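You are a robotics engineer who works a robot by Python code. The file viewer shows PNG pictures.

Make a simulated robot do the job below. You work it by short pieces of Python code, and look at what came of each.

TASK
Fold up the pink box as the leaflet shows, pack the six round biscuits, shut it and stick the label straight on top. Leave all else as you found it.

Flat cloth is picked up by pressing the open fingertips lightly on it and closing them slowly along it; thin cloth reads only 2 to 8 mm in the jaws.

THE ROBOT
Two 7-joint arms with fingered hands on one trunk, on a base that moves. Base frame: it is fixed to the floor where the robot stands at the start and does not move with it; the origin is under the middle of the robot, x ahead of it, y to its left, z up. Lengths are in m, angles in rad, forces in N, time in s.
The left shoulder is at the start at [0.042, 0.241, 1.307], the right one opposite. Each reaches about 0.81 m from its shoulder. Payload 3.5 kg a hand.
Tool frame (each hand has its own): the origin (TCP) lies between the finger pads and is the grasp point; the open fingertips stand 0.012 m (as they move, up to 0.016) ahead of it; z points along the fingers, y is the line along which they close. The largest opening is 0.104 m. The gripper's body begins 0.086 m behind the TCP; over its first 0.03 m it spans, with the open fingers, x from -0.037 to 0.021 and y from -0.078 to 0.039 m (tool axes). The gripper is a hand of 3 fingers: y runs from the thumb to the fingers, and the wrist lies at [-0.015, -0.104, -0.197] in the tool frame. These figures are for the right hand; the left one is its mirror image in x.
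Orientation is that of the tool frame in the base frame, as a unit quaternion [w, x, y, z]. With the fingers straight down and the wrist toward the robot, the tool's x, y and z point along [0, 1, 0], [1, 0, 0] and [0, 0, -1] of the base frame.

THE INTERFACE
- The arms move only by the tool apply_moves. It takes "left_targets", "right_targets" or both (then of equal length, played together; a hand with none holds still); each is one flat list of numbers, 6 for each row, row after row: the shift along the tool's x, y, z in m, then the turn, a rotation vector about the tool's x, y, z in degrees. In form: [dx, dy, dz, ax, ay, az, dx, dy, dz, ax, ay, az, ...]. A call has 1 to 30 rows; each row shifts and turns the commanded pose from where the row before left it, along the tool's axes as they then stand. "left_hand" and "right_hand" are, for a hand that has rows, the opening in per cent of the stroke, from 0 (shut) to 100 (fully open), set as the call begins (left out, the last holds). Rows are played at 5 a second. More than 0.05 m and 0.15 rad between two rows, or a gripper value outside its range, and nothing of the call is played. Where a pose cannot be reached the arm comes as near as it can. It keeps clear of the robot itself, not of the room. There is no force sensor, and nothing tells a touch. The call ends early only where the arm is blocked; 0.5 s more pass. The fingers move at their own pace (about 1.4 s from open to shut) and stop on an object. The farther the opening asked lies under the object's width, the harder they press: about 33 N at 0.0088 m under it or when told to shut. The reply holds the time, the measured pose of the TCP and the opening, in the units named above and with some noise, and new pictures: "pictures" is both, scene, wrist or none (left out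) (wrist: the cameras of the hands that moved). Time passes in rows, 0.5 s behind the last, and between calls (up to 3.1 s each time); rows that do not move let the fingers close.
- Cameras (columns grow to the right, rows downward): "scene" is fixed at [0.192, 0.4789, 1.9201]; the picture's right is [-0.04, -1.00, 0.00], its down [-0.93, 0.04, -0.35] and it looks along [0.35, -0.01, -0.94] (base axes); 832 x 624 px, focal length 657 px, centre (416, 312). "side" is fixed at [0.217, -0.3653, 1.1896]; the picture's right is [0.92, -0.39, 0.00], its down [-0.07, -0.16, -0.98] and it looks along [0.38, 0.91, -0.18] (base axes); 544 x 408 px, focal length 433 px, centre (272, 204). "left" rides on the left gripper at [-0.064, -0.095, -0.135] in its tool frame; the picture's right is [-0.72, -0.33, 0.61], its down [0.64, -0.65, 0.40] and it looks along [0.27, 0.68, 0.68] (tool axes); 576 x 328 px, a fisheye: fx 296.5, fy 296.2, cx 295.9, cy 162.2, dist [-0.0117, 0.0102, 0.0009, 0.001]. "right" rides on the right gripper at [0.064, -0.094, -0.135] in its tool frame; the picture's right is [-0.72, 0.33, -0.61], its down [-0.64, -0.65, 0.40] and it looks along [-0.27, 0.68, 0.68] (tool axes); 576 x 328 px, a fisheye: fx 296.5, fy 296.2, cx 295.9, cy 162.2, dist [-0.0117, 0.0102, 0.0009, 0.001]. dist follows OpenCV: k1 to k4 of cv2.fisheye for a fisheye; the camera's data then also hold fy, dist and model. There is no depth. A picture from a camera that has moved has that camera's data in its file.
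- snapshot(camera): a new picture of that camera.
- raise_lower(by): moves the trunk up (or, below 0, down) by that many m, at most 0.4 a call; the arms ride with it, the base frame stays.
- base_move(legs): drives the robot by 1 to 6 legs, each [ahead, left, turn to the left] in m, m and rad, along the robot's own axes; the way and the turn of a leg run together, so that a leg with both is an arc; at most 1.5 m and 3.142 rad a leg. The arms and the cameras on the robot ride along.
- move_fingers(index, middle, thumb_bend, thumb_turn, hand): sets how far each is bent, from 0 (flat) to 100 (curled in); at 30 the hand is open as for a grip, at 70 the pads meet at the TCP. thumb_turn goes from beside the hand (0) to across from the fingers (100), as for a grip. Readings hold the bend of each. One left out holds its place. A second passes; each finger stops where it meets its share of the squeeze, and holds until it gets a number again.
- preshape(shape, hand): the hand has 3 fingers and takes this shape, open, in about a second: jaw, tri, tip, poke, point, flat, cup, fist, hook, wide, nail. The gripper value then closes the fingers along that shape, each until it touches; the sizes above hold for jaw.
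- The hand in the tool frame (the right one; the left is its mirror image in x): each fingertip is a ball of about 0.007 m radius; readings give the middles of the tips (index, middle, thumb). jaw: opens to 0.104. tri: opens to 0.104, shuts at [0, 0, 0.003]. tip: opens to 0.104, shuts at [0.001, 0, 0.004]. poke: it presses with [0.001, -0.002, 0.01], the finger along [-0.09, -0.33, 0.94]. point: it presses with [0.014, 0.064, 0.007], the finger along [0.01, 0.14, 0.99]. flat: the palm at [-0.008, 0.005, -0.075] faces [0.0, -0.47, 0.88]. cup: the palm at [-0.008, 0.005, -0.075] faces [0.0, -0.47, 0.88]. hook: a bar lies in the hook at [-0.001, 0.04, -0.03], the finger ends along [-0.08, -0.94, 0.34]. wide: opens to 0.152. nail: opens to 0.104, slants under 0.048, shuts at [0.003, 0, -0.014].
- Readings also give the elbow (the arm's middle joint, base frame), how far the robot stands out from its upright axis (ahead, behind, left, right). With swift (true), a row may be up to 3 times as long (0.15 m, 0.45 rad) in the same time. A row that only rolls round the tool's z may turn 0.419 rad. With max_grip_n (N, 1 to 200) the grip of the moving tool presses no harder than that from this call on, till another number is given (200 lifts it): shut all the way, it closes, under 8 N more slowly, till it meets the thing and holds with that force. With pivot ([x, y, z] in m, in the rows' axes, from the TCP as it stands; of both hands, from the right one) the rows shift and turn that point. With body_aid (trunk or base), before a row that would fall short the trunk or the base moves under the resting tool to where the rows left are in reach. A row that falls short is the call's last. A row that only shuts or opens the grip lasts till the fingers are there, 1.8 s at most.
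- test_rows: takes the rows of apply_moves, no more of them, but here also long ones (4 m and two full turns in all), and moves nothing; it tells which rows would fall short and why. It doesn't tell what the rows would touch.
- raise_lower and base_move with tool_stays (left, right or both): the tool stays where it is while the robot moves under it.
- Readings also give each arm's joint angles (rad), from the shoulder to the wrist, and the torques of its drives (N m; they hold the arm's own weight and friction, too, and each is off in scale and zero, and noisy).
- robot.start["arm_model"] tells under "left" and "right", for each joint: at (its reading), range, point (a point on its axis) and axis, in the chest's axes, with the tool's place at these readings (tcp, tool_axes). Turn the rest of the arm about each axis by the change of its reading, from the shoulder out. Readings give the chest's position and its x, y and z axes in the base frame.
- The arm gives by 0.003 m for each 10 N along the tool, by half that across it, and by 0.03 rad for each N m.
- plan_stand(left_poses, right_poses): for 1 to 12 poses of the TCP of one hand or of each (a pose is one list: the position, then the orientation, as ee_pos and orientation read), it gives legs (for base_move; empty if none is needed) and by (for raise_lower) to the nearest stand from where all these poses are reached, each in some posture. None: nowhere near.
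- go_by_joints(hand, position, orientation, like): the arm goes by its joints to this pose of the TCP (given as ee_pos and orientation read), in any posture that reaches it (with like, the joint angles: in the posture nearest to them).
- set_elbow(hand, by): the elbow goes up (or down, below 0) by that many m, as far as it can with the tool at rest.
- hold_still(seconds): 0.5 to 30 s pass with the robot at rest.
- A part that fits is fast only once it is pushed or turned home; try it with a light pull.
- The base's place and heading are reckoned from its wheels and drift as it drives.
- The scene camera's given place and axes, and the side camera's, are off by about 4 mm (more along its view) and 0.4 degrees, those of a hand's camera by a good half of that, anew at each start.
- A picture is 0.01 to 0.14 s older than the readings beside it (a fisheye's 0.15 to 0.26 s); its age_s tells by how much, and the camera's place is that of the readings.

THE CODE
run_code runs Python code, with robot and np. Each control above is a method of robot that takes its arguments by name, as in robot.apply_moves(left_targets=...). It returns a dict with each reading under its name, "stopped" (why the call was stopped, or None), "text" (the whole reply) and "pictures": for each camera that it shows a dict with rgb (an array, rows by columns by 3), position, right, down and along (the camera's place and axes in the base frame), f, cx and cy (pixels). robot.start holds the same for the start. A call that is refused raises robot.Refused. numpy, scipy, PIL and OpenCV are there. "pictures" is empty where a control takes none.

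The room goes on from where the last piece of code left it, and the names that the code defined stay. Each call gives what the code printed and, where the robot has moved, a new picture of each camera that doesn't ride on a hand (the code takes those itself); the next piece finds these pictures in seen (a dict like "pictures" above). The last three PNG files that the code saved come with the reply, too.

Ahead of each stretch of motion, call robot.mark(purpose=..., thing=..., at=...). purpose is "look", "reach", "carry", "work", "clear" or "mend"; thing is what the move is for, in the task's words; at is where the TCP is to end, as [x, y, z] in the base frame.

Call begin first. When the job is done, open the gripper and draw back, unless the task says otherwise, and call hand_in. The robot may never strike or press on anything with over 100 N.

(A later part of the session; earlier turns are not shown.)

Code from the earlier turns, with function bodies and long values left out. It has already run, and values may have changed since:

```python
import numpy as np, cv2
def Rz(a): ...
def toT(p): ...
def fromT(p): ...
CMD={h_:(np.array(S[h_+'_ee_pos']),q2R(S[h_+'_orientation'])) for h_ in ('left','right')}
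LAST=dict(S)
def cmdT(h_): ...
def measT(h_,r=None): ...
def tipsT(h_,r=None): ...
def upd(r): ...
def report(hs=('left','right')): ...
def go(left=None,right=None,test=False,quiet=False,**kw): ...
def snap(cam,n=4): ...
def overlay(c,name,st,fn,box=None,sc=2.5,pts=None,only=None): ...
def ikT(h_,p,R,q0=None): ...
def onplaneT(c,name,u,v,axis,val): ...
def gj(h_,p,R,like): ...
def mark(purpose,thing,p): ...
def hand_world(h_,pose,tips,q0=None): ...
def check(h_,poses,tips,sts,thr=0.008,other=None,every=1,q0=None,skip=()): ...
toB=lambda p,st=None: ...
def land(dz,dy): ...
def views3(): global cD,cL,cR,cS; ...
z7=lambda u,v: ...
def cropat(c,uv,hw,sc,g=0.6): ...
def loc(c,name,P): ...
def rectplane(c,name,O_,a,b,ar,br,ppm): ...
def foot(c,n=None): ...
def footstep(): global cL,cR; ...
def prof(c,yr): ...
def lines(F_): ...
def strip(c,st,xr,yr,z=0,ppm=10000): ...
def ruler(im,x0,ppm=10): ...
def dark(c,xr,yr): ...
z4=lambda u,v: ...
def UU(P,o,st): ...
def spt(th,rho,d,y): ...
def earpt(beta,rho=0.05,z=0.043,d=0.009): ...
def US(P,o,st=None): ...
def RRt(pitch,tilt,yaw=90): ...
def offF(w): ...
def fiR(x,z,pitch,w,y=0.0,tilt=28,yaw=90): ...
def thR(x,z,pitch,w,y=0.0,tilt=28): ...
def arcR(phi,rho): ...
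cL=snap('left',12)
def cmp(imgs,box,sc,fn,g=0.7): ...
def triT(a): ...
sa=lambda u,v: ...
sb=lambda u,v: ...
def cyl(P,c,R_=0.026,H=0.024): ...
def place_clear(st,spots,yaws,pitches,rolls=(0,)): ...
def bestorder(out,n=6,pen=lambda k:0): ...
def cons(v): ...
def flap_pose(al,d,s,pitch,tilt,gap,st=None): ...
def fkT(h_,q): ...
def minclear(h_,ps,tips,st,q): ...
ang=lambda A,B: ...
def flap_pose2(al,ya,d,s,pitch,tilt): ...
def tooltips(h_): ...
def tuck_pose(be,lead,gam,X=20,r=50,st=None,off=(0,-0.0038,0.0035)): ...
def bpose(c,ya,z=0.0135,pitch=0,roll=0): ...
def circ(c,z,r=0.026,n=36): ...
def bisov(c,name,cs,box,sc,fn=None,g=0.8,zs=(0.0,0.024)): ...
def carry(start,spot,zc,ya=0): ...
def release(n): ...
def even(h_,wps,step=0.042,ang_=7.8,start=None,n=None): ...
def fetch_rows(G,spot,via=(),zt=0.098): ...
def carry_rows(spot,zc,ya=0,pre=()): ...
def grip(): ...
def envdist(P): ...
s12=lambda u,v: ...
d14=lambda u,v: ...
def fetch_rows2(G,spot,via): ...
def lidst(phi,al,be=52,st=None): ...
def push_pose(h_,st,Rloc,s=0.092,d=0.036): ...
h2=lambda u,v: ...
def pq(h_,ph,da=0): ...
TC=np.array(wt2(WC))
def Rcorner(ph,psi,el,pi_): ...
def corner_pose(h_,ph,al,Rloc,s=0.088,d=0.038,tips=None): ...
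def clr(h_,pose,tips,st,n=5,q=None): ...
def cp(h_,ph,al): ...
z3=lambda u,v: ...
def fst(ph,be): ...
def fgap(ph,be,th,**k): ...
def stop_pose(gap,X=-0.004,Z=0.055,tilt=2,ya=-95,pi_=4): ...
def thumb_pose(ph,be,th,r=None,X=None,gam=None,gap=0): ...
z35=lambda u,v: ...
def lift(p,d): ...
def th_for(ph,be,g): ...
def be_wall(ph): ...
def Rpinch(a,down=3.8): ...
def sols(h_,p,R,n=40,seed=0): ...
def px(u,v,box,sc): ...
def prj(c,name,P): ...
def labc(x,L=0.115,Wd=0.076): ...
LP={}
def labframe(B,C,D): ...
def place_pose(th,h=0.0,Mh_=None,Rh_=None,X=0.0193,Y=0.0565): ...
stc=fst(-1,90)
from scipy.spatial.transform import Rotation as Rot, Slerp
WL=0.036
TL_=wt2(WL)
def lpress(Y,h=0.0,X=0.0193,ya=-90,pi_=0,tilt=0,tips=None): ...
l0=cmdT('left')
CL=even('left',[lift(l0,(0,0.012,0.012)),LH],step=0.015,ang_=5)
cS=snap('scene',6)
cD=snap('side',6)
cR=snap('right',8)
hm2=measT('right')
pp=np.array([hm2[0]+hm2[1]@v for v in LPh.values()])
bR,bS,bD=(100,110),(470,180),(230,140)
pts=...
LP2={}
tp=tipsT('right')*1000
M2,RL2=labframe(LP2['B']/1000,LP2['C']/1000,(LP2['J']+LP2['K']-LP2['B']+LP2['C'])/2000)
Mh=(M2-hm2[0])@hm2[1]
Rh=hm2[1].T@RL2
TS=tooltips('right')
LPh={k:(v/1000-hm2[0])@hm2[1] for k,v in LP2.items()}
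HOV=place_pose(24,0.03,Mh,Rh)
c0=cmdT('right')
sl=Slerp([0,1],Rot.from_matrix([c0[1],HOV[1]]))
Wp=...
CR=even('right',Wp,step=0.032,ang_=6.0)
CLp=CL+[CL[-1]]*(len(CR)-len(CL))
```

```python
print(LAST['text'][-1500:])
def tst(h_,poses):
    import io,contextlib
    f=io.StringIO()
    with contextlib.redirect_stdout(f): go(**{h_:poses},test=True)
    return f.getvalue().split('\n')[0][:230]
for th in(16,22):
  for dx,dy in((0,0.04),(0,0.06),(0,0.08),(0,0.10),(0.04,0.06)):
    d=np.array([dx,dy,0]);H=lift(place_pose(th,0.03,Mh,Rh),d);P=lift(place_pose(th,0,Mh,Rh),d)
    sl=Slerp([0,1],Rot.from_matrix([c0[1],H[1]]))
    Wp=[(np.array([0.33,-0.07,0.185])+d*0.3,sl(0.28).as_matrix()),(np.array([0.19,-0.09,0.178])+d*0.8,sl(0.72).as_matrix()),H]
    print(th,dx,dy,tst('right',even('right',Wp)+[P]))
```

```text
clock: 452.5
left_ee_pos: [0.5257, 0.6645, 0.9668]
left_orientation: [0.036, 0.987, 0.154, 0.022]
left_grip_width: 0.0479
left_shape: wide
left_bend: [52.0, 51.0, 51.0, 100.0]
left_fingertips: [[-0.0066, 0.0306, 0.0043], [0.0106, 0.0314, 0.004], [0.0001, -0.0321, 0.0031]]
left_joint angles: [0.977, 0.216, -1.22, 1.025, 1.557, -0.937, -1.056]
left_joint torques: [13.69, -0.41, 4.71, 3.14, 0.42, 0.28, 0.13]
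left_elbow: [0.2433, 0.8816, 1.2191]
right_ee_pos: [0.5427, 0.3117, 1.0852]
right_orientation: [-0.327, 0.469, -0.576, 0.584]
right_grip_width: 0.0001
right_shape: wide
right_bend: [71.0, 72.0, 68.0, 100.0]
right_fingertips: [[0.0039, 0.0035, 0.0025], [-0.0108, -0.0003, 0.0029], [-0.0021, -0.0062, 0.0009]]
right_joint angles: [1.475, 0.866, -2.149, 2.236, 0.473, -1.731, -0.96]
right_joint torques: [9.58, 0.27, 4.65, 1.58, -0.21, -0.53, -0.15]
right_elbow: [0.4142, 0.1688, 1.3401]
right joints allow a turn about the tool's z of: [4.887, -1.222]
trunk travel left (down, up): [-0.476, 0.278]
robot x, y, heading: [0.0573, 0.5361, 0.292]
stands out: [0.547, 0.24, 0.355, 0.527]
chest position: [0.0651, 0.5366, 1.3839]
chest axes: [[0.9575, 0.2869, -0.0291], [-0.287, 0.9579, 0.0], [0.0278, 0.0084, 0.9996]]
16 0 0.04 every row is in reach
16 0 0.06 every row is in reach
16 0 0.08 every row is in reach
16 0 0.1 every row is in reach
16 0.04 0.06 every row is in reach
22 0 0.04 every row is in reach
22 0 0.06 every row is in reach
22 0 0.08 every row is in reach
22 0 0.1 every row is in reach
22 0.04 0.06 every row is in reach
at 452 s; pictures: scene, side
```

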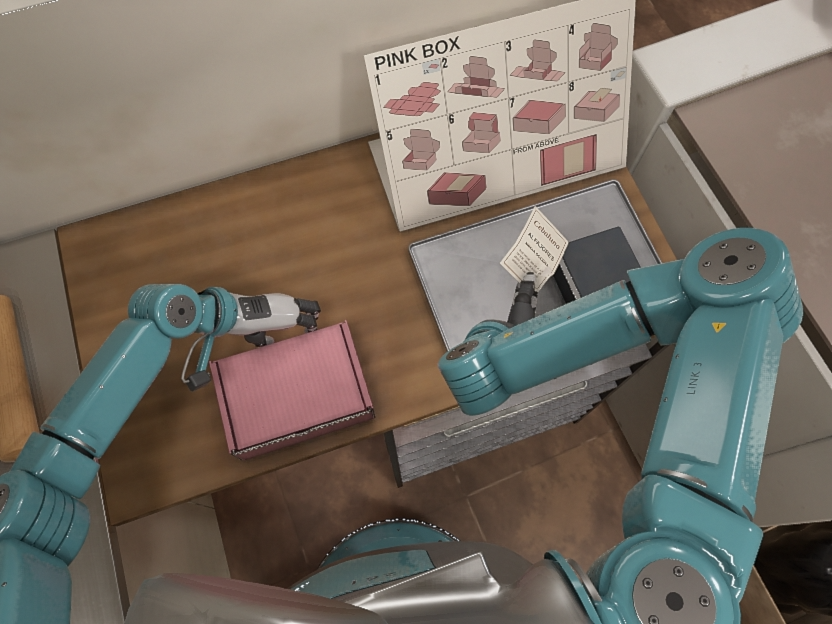

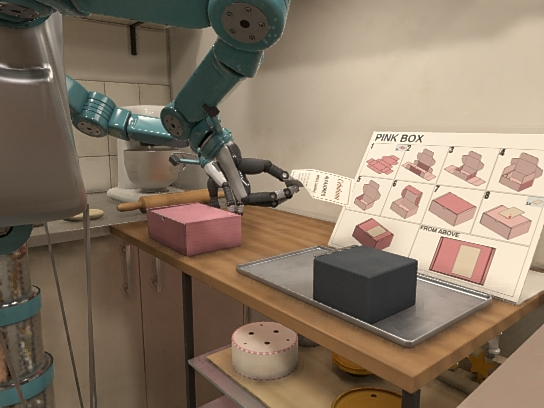

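```python
print(CMD['right']);print(type(LAST),list(LAST.keys()))
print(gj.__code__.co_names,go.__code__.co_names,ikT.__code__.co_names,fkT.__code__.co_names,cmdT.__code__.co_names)
print(toT(np.array(LAST['chest position'])),toT(cS['position']),toT(cD['position']))
p=lpress(0.04)
for t in TL_: print(np.round(toB(p[0]+p[1]@(t*[-1,1,1]))*1000,1))
print(p[1].round(3),TL_,TC)
```

```text
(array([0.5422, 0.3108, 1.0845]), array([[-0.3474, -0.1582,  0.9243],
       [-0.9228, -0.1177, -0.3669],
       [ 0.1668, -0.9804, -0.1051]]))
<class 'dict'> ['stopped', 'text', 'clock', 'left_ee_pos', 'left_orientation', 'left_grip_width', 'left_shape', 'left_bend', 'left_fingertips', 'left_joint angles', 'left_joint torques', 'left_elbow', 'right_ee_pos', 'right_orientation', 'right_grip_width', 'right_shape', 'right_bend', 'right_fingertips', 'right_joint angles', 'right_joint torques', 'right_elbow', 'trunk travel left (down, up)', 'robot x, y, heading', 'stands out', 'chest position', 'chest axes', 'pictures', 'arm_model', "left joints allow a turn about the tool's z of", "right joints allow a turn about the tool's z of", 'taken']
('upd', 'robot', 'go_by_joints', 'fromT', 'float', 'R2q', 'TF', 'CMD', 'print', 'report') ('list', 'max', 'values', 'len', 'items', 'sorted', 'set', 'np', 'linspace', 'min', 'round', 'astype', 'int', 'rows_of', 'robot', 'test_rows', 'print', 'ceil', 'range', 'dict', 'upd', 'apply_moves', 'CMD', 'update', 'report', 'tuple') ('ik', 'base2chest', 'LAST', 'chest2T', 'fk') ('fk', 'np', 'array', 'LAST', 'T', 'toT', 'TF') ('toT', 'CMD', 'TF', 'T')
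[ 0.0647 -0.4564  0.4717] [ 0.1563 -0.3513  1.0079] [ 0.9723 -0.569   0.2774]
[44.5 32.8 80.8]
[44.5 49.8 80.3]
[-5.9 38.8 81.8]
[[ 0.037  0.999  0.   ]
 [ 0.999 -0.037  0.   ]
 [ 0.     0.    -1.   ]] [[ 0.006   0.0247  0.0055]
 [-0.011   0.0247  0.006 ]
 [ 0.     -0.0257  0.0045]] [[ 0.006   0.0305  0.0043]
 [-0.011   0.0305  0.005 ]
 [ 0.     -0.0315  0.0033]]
at 452 s; pictures: none, as the robot has not moved
```

```python
DY=0.07
LH2=lpress(0.04+DY,0.042,X=-0.088)
CL=even('left',[lift(l0,(0,0.012,0.012)),lift(l0,(-0.02,0.024,0.05)),LH2],step=0.022,ang_=5)
H=lift(place_pose(18,0.04,Mh,Rh),(0,DY,0));sl=Slerp([0,1],Rot.from_matrix([c0[1],H[1]]))
Wp=[(np.array([0.33,-0.055,0.185]),sl(0.28).as_matrix()),(np.array([0.19,-0.04,0.175]),sl(0.72).as_matrix()),H]
CR=even('right',Wp,step=0.034,ang_=6.0);print(len(CL),len(CR))
CLp=CL+[CL[-1]]*(len(CR)-len(CL))
for p,l in zip(CR,CLp):
    Q=np.array([p[0]+p[1]@v for v in LPh.values()]);nm,P,r,_,_=hand_world('left',l,TL_)
    print(np.round(p[0]*1000),'minZ',round(Q[:,2].min()*1000),'to left hand',round(((np.linalg.norm(Q[:,None]-P[None],axis=2)-r).min())*1000))
check('left',CL,TL_,stc,0.012)
go(left=CLp,right=CR,test=True)
```

```text
7 11
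[388. -61. 179.] minZ 150 to left hand 251
[359. -58. 183.] minZ 157 to left hand 225
[330. -55. 185.] minZ 160 to left hand 204
[299. -52. 184.] minZ 161 to left hand 187
[270. -48. 183.] minZ 160 to left hand 175
[241. -45. 180.] minZ 159 to left hand 165
[210. -41. 177.] minZ 155 to left hand 153
[180. -39. 173.] minZ 151 to left hand 120
[147. -38. 164.] minZ 142 to left hand 86
[118. -36. 153.] minZ 129 to left hand 60
[ 88. -35. 139.] minZ 114 to left hand 34
0   
1   
2   
3   
4   
5   
6  [1.1, 0.4, -1.1, 1.1, 1.6, -1.3, -1.1] 
every row is in reach
left fingertips at the last pose, as now bent (base frame): [[0.528, 0.738, 1.037], [0.545, 0.743, 1.037], [0.518, 0.801, 1.038]]
right fingertips at the last pose, as now bent (base frame): [[0.48, 0.631, 1.052], [0.472, 0.642, 1.045], [0.475, 0.639, 1.056]]
at 452 s; pictures: scene, side
```

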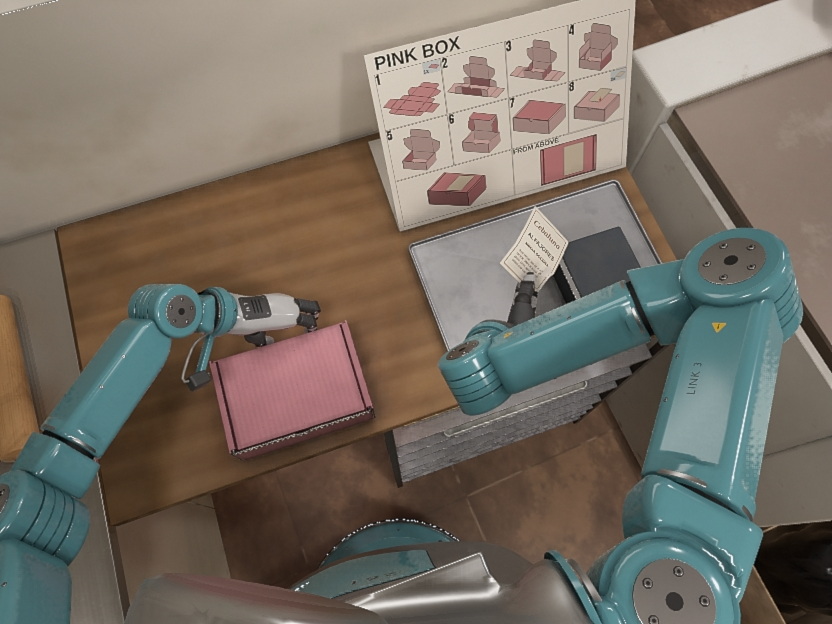

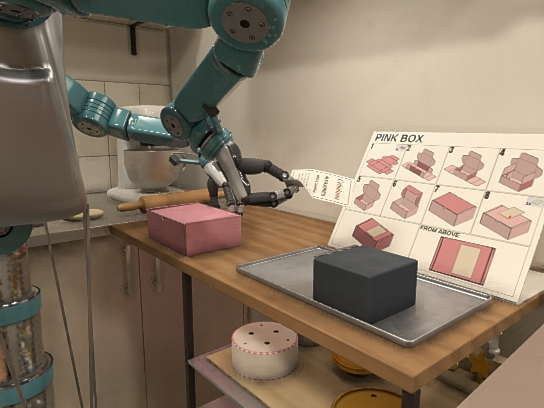

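```python
mark('carry','label',H[0])
go(left=CLp,right=CR,left_hand=WL/0.152*100)
print(tooltips('right').round(4))
views3();V0=(cS,cD,cR,cL)
hm3=measT('right');pp=np.array([hm3[0]+hm3[1]@v for v in LPh.values()])
overlay(cR,'right',stc,'a.png',None,2.5,pts=pp,only=['L','Or','Ol'])
overlay(cS,'scene',stc,'b.png',(170,250,420,480),4,pts=np.vstack([pp,tipsT('left'),tipsT('right')]),only=['L','Or','Ol'])
overlay(cD,'side',stc,'c.png',(120,130,300,270),6,pts=np.vstack([pp,tipsT('left'),tipsT('right')]),only=['L','Or','Ol'])
```

```text
left tcp [-26.2  51.5 128.1] err [ 0.3  0.3 -0.2] rot [ 0.1  0.1 -0.2] w 0.0367 wide [56.0, 56.0, 55.0, 100.0]
   tips [[-1.1, 44.6, 124.5], [-0.3, 61.8, 124.4], [-52.1, 51.7, 124.9]] q [1.12, 0.38, -1.14, 1.06, 1.64, -1.23, -1.13] elb [-261.0, -175.0, 348.0]
right tcp [ 89.2 -36.3 140.1] err [ 1.1 -1.   0.9] rot [-0.1 -0.1  0.1] w 0.0001 wide [71.0, 72.0, 69.0, 100.0]
   tips [[93.9, -33.1, 139.3], [80.7, -36.8, 132.8], [83.3, -35.4, 143.1]] q [1.42, -0.04, -2.13, 1.81, 0.67, -1.74, -1.66] elb [271.0, -141.0, 399.0]
[[ 0.0039  0.0035  0.0025]
 [-0.0108 -0.0003  0.0029]
 [-0.0021 -0.0062  0.0009]]
at 455 s; pictures: scene, side, a.png, b.png, c.png
```

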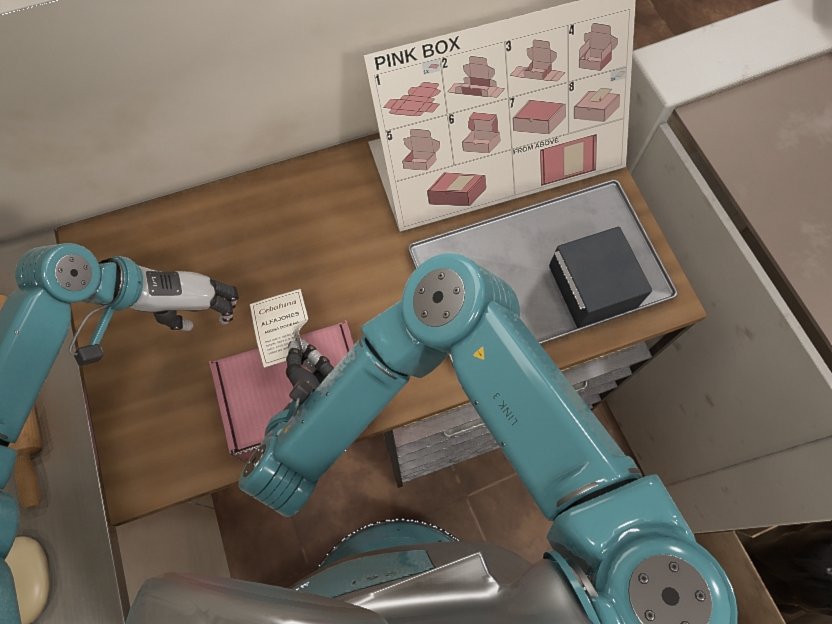

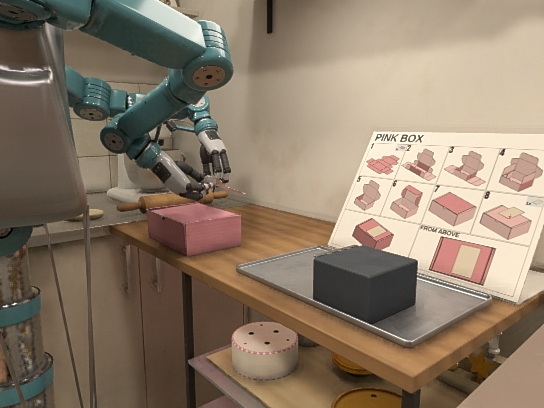

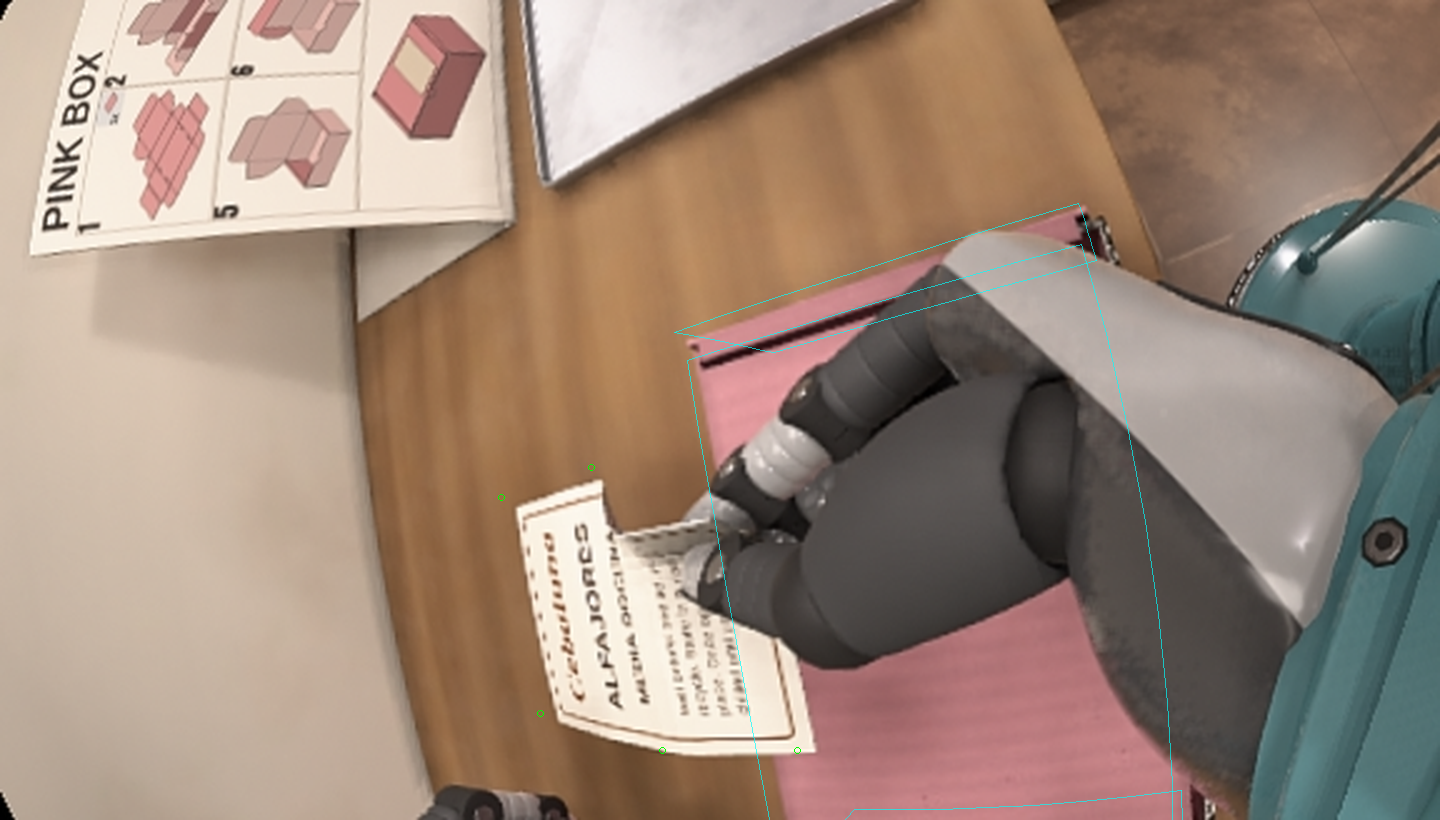

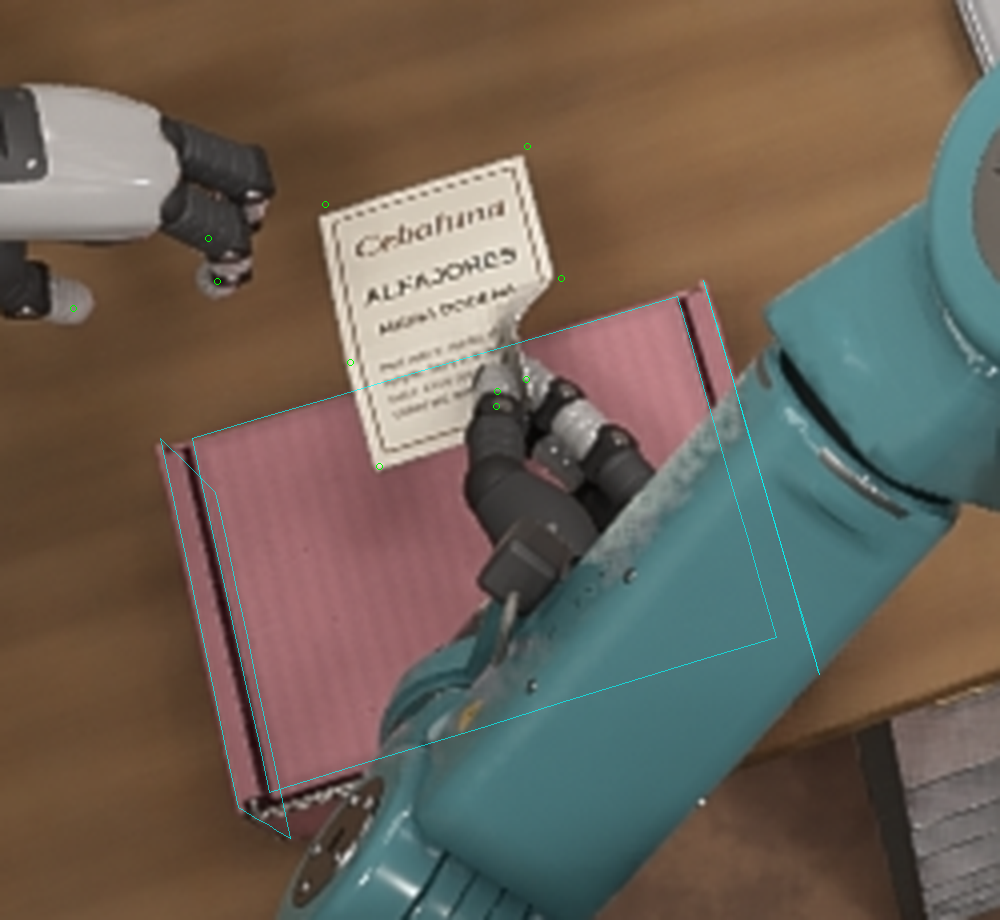

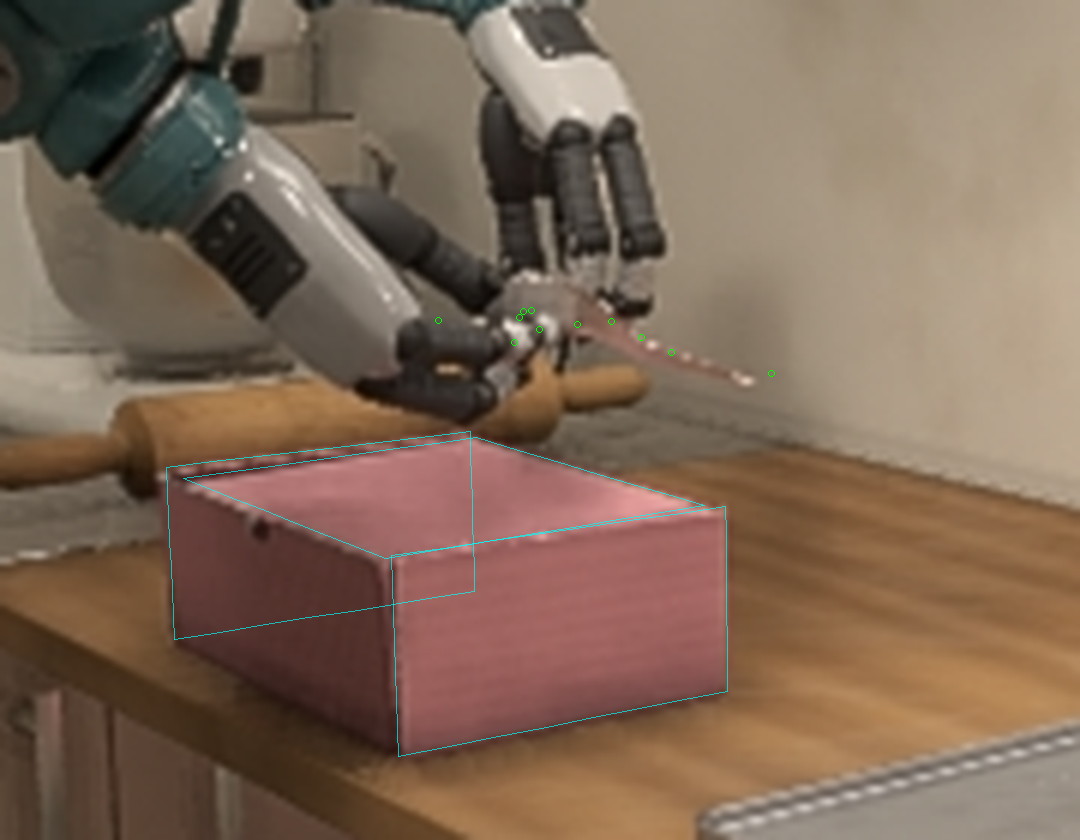

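```python
def bmove(legs,**k):
    x0=np.array(LAST['robot x, y, heading']);r=robot.base_move(legs=legs,**k);upd(r);x1=np.array(LAST['robot x, y, heading'])
    Rr=Rz(np.degrees(x1[2]-x0[2]))
    for h_ in CMD:
        p,R=CMD[h_];CMD[h_]=(Rr@(p-np.r_[x0[:2],0])+np.r_[x1[:2],0],Rr@R)
    print(x0,x1,r['stopped']);report()
mark('carry','label',lift(H,(0,-DY,0))[0])
bmove([[-DY,0,0]])
views3();V1=(cS,cD,cR,cL)
hm3=measT('right');pp=np.array([hm3[0]+hm3[1]@v for v in LPh.values()])
overlay(cR,'right',stc,'a.png',None,2.5,pts=pp,only=['L','Or','Ol'])
overlay(cS,'scene',stc,'b.png',(170,270,420,500),4,pts=np.vstack([pp,tipsT('left'),tipsT('right')]),only=['L','Or','Ol'])
overlay(cL,'left',stc,'c.png',None,2.5,pts=np.vstack([pp,tipsT('left'),tipsT('right')]),only=['L','Or','Ol'])
```

```text
[0.0572 0.5362 0.292 ] [-0.0096  0.5138  0.29  ] None
left tcp [-26.1 -15.9 127.9] err [-3.   3.1 -0.4] rot [ 0.1 -0.   0.1] w 0.0367 wide [56.0, 56.0, 55.0, 100.0]
   tips [[-1.0, -22.8, 124.4], [-0.2, -5.6, 124.2], [-52.0, -15.8, 124.7]] q [1.12, 0.38, -1.14, 1.06, 1.64, -1.23, -1.13] elb [-260.0, -245.0, 347.0]
right tcp [  89.3 -104.7  138.7] err [-2.   1.  -0.5] rot [-0.1 -0.   0.3] w 0.0001 wide [71.0, 72.0, 69.0, 100.0]
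   tips [[94.1, -101.5, 137.9], [80.8, -105.2, 131.4], [83.4, -103.8, 141.7]] q [1.42, -0.03, -2.14, 1.81, 0.66, -1.74, -1.66] elb [271.0, -214.0, 401.0]
at 457 s; pictures: scene, side, a.png, b.png, c.png
```

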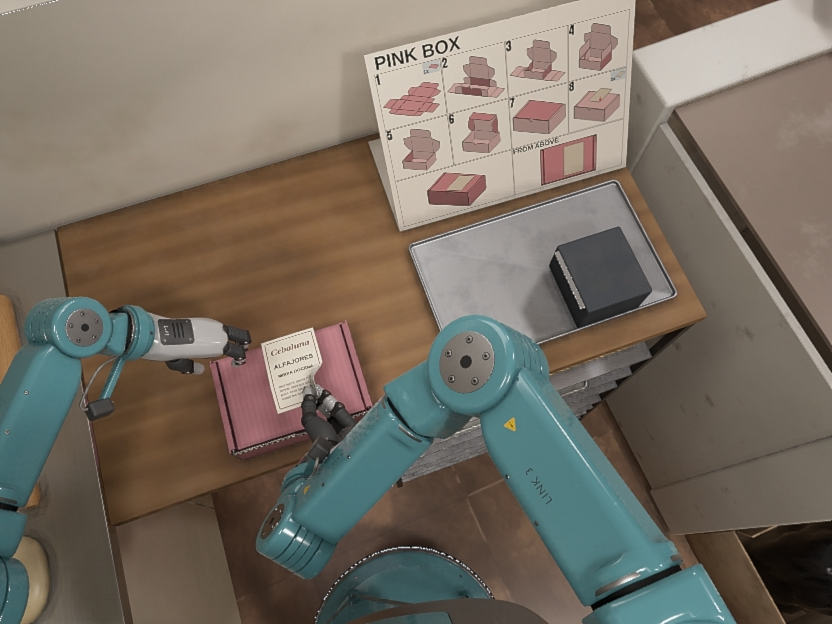

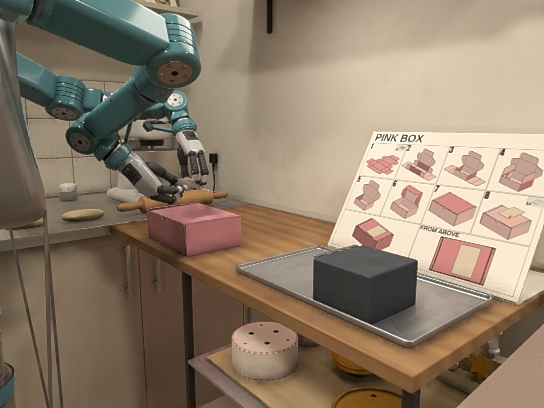

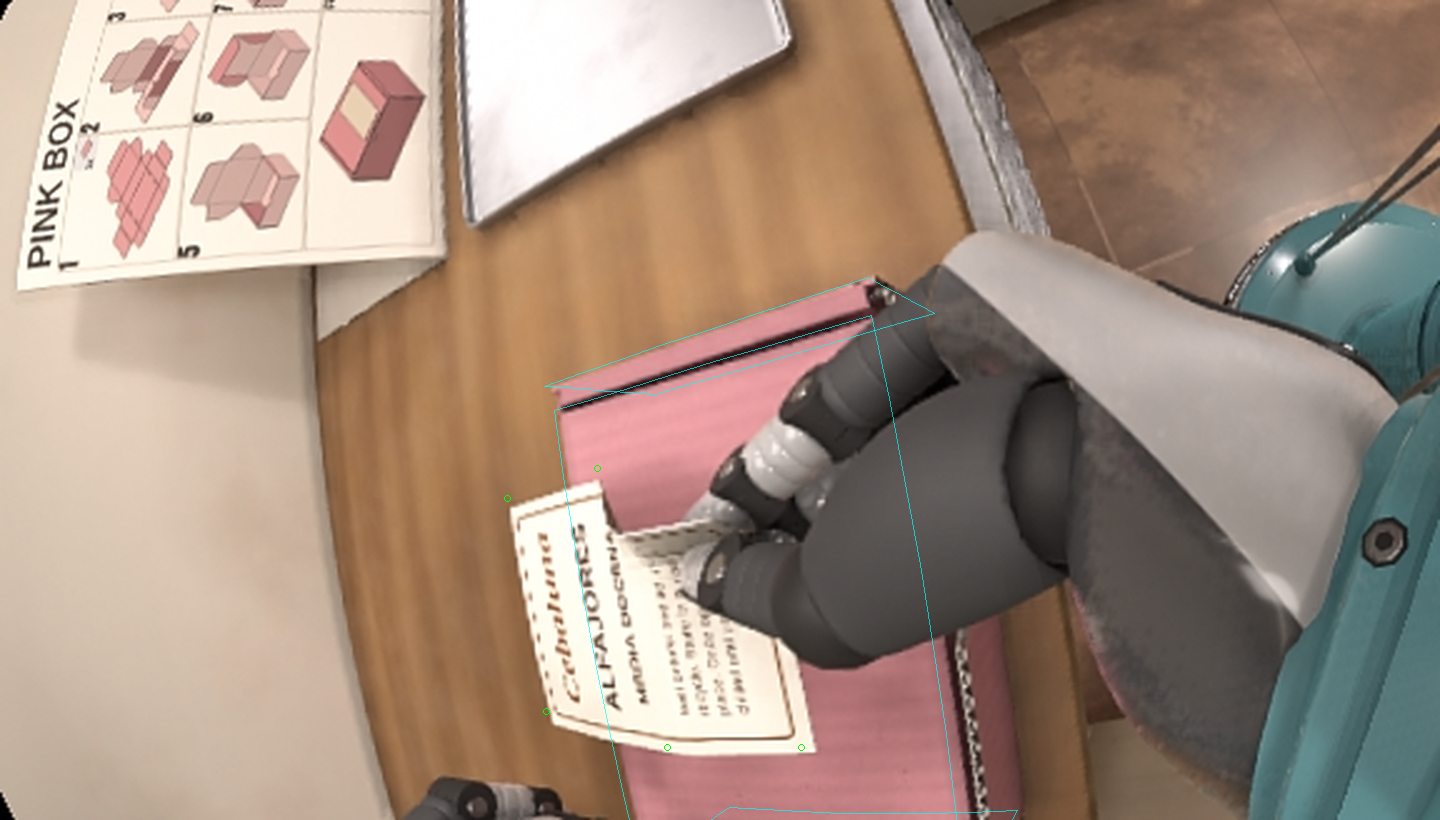

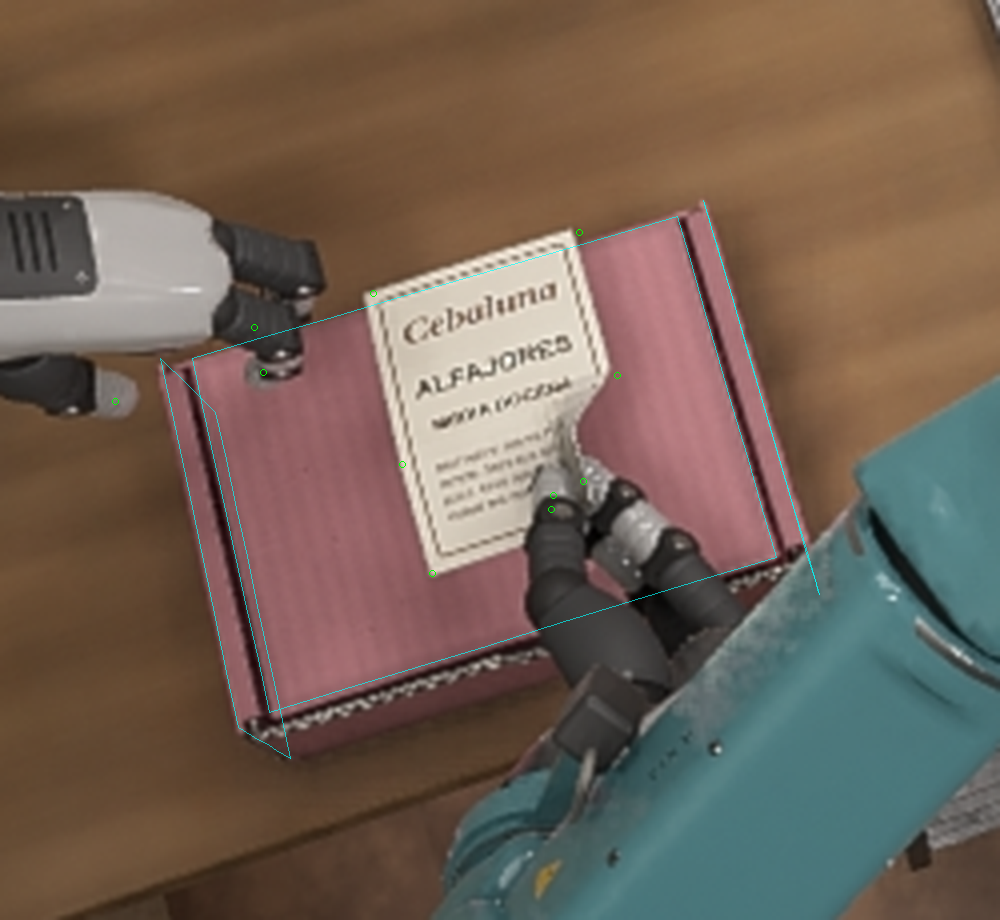

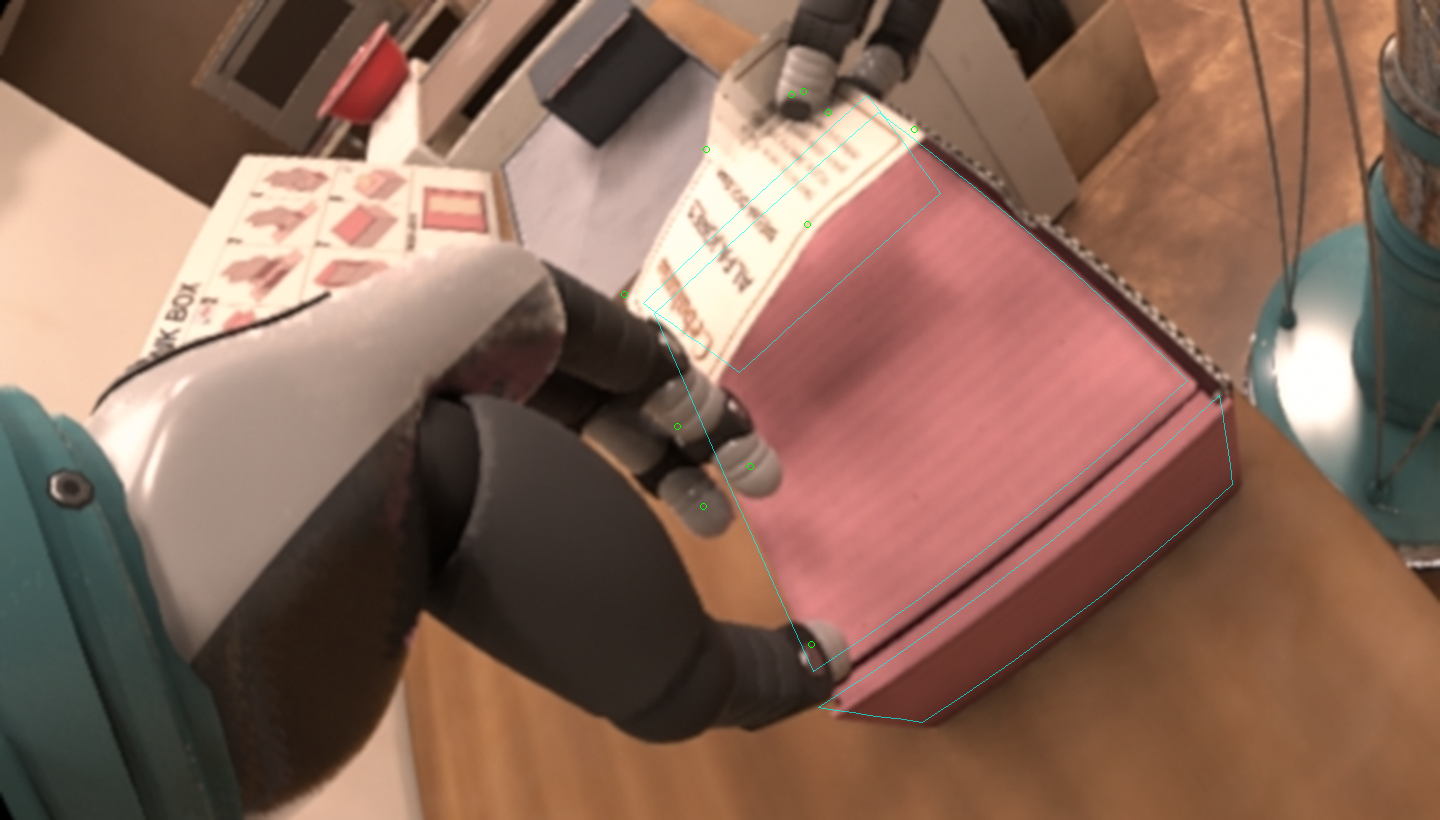

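```python
CMD['left']=(fromT(LH2[0]+np.array([0,-0.0678,0])),CMD['left'][1]);CMD['right']=(fromT(H[0]+np.array([0,-0.068,0])),CMD['right'][1]);report()
cS=snap('scene',12);cR=snap('right',10);cL=snap('left',10);cD=snap('side',10)
cmp([cS['rgb']],(200,310,385,470),7,'a.png',g=1)
cmp([cR['rgb']],(190,100,400,328),5,'b.png',g=1)
cmp([cD['rgb']],(135,160,255,265),9,'c.png',g=0.8)
```

```text
left tcp [-26.1 -15.9 127.9] err [ 0.4  0.7 -0.4] rot [ 0.1 -0.   0.1] w 0.0367 wide [56.0, 56.0, 55.0, 100.0]
   tips [[-1.0, -22.8, 124.4], [-0.2, -5.6, 124.2], [-52.0, -15.8, 124.7]] q [1.12, 0.38, -1.14, 1.06, 1.64, -1.23, -1.13] elb [-260.0, -245.0, 347.0]
right tcp [  89.3 -104.7  138.7] err [ 1.2 -1.4 -0.5] rot [-0.1 -0.   0.3] w 0.0001 wide [71.0, 72.0, 69.0, 100.0]
   tips [[94.1, -101.5, 137.9], [80.8, -105.2, 131.4], [83.4, -103.8, 141.7]] q [1.42, -0.03, -2.14, 1.81, 0.66, -1.74, -1.66] elb [271.0, -214.0, 401.0]
at 457 s; pictures: a.png, b.png, c.png
```

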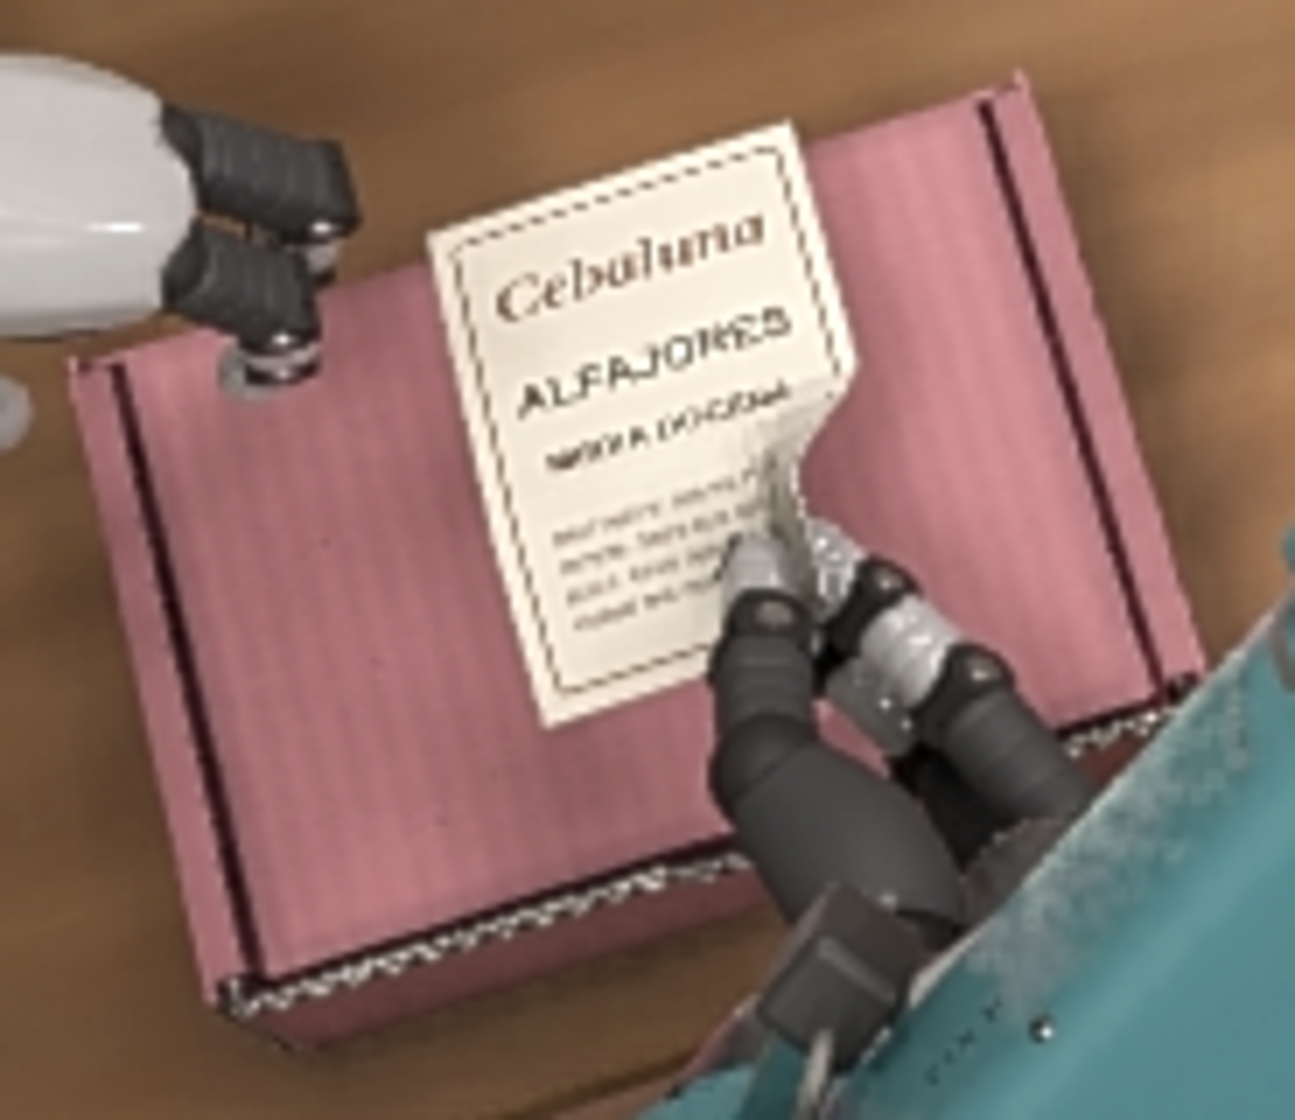

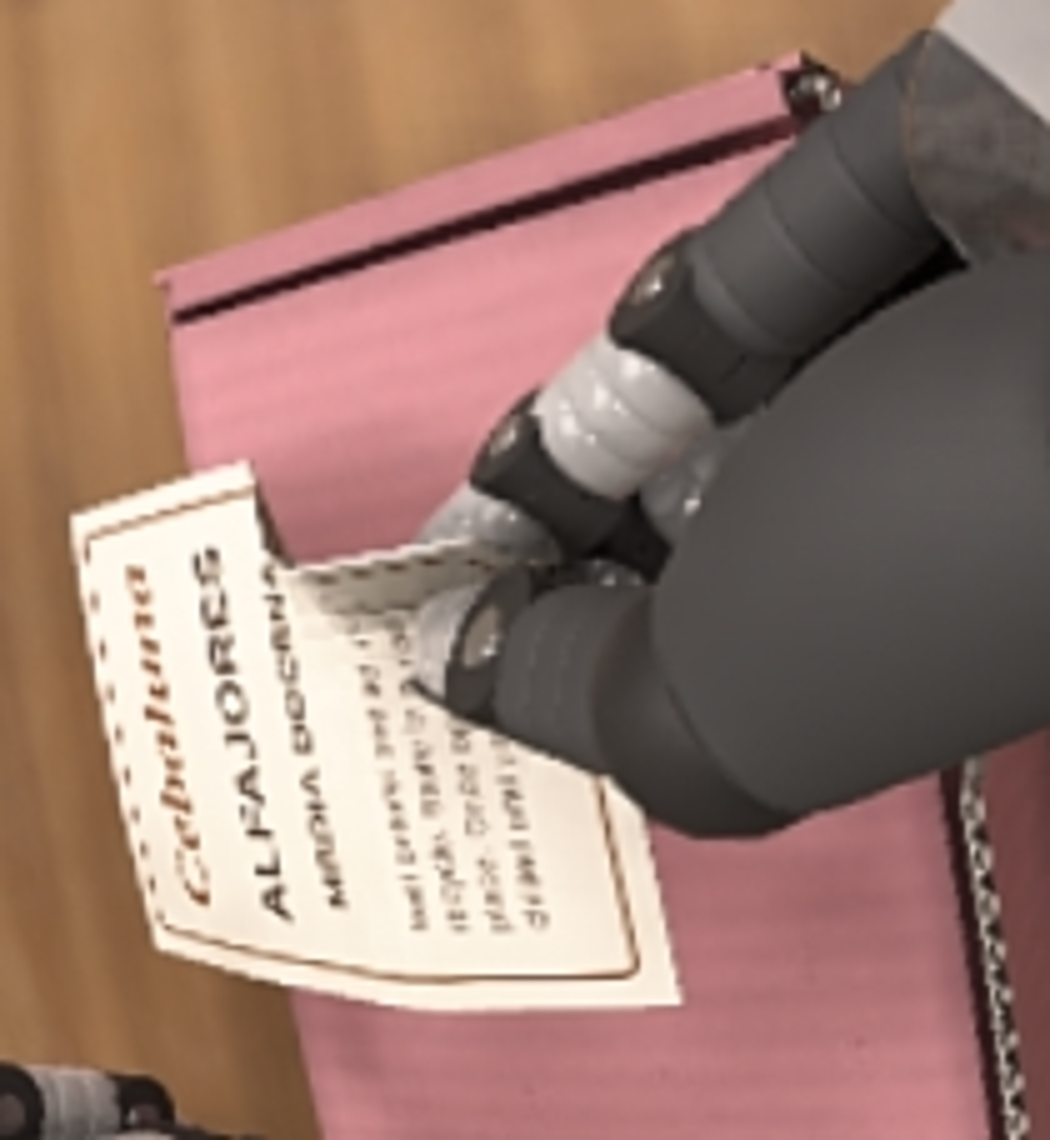

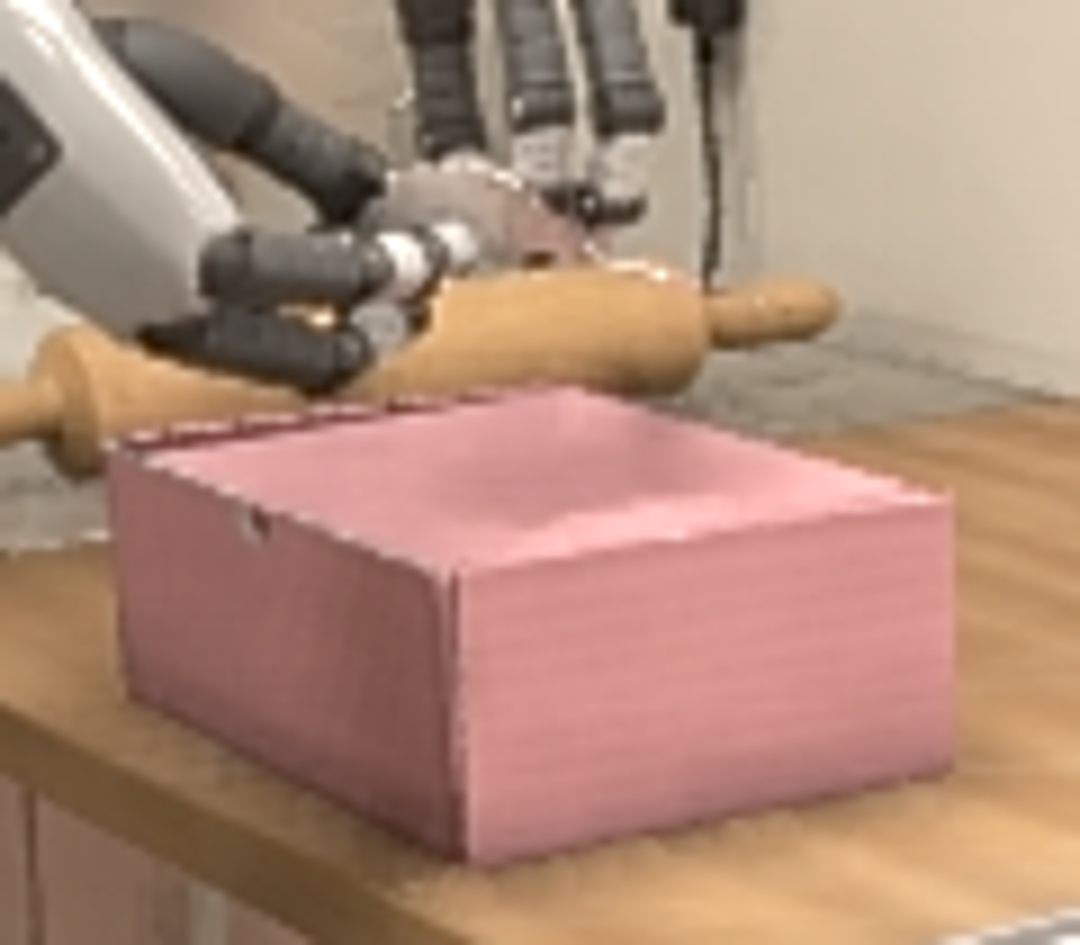

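```python
cmp([cL['rgb']],(235,0,400,175),6,'a.png',g=1.2)
bS,bR,bD=(200,310),(190,100),(135,160)
for nm,uv,z in(('lidBL',(125,368),0.074),('lidBR',(978,103),0.074),('lidFL',(268,977),0.072),('lidFR',(1160,686),0.072)):
    print(nm,np.round(toB(onplaneT(cS,'scene',*px(*uv,bS,7),2,z))*1000,1))
for nm,uv,z in(('lidBR',(172,325),0.074),('lidFR',(795,135),0.072),('back',(326,1135),0.074),('front',(990,1135),0.072)):
    print(nm,np.round(toB(onplaneT(cR,'right',*px(*uv,bR,5),2,z))*1000,1))
```

```text
lidBL [-94.   63.1  74. ]
lidBR [93.2 66.5 74. ]
lidFL [-92.  -70.7  72. ]
lidFR [ 95.9 -67.3  72. ]
lidBR [91.4 63.6 74. ]
lidFR [ 92.  -68.6  72. ]
back [-75.9  61.9  74. ]
front [-69.3 -72.8  72. ]
at 457 s; pictures: a.png
```

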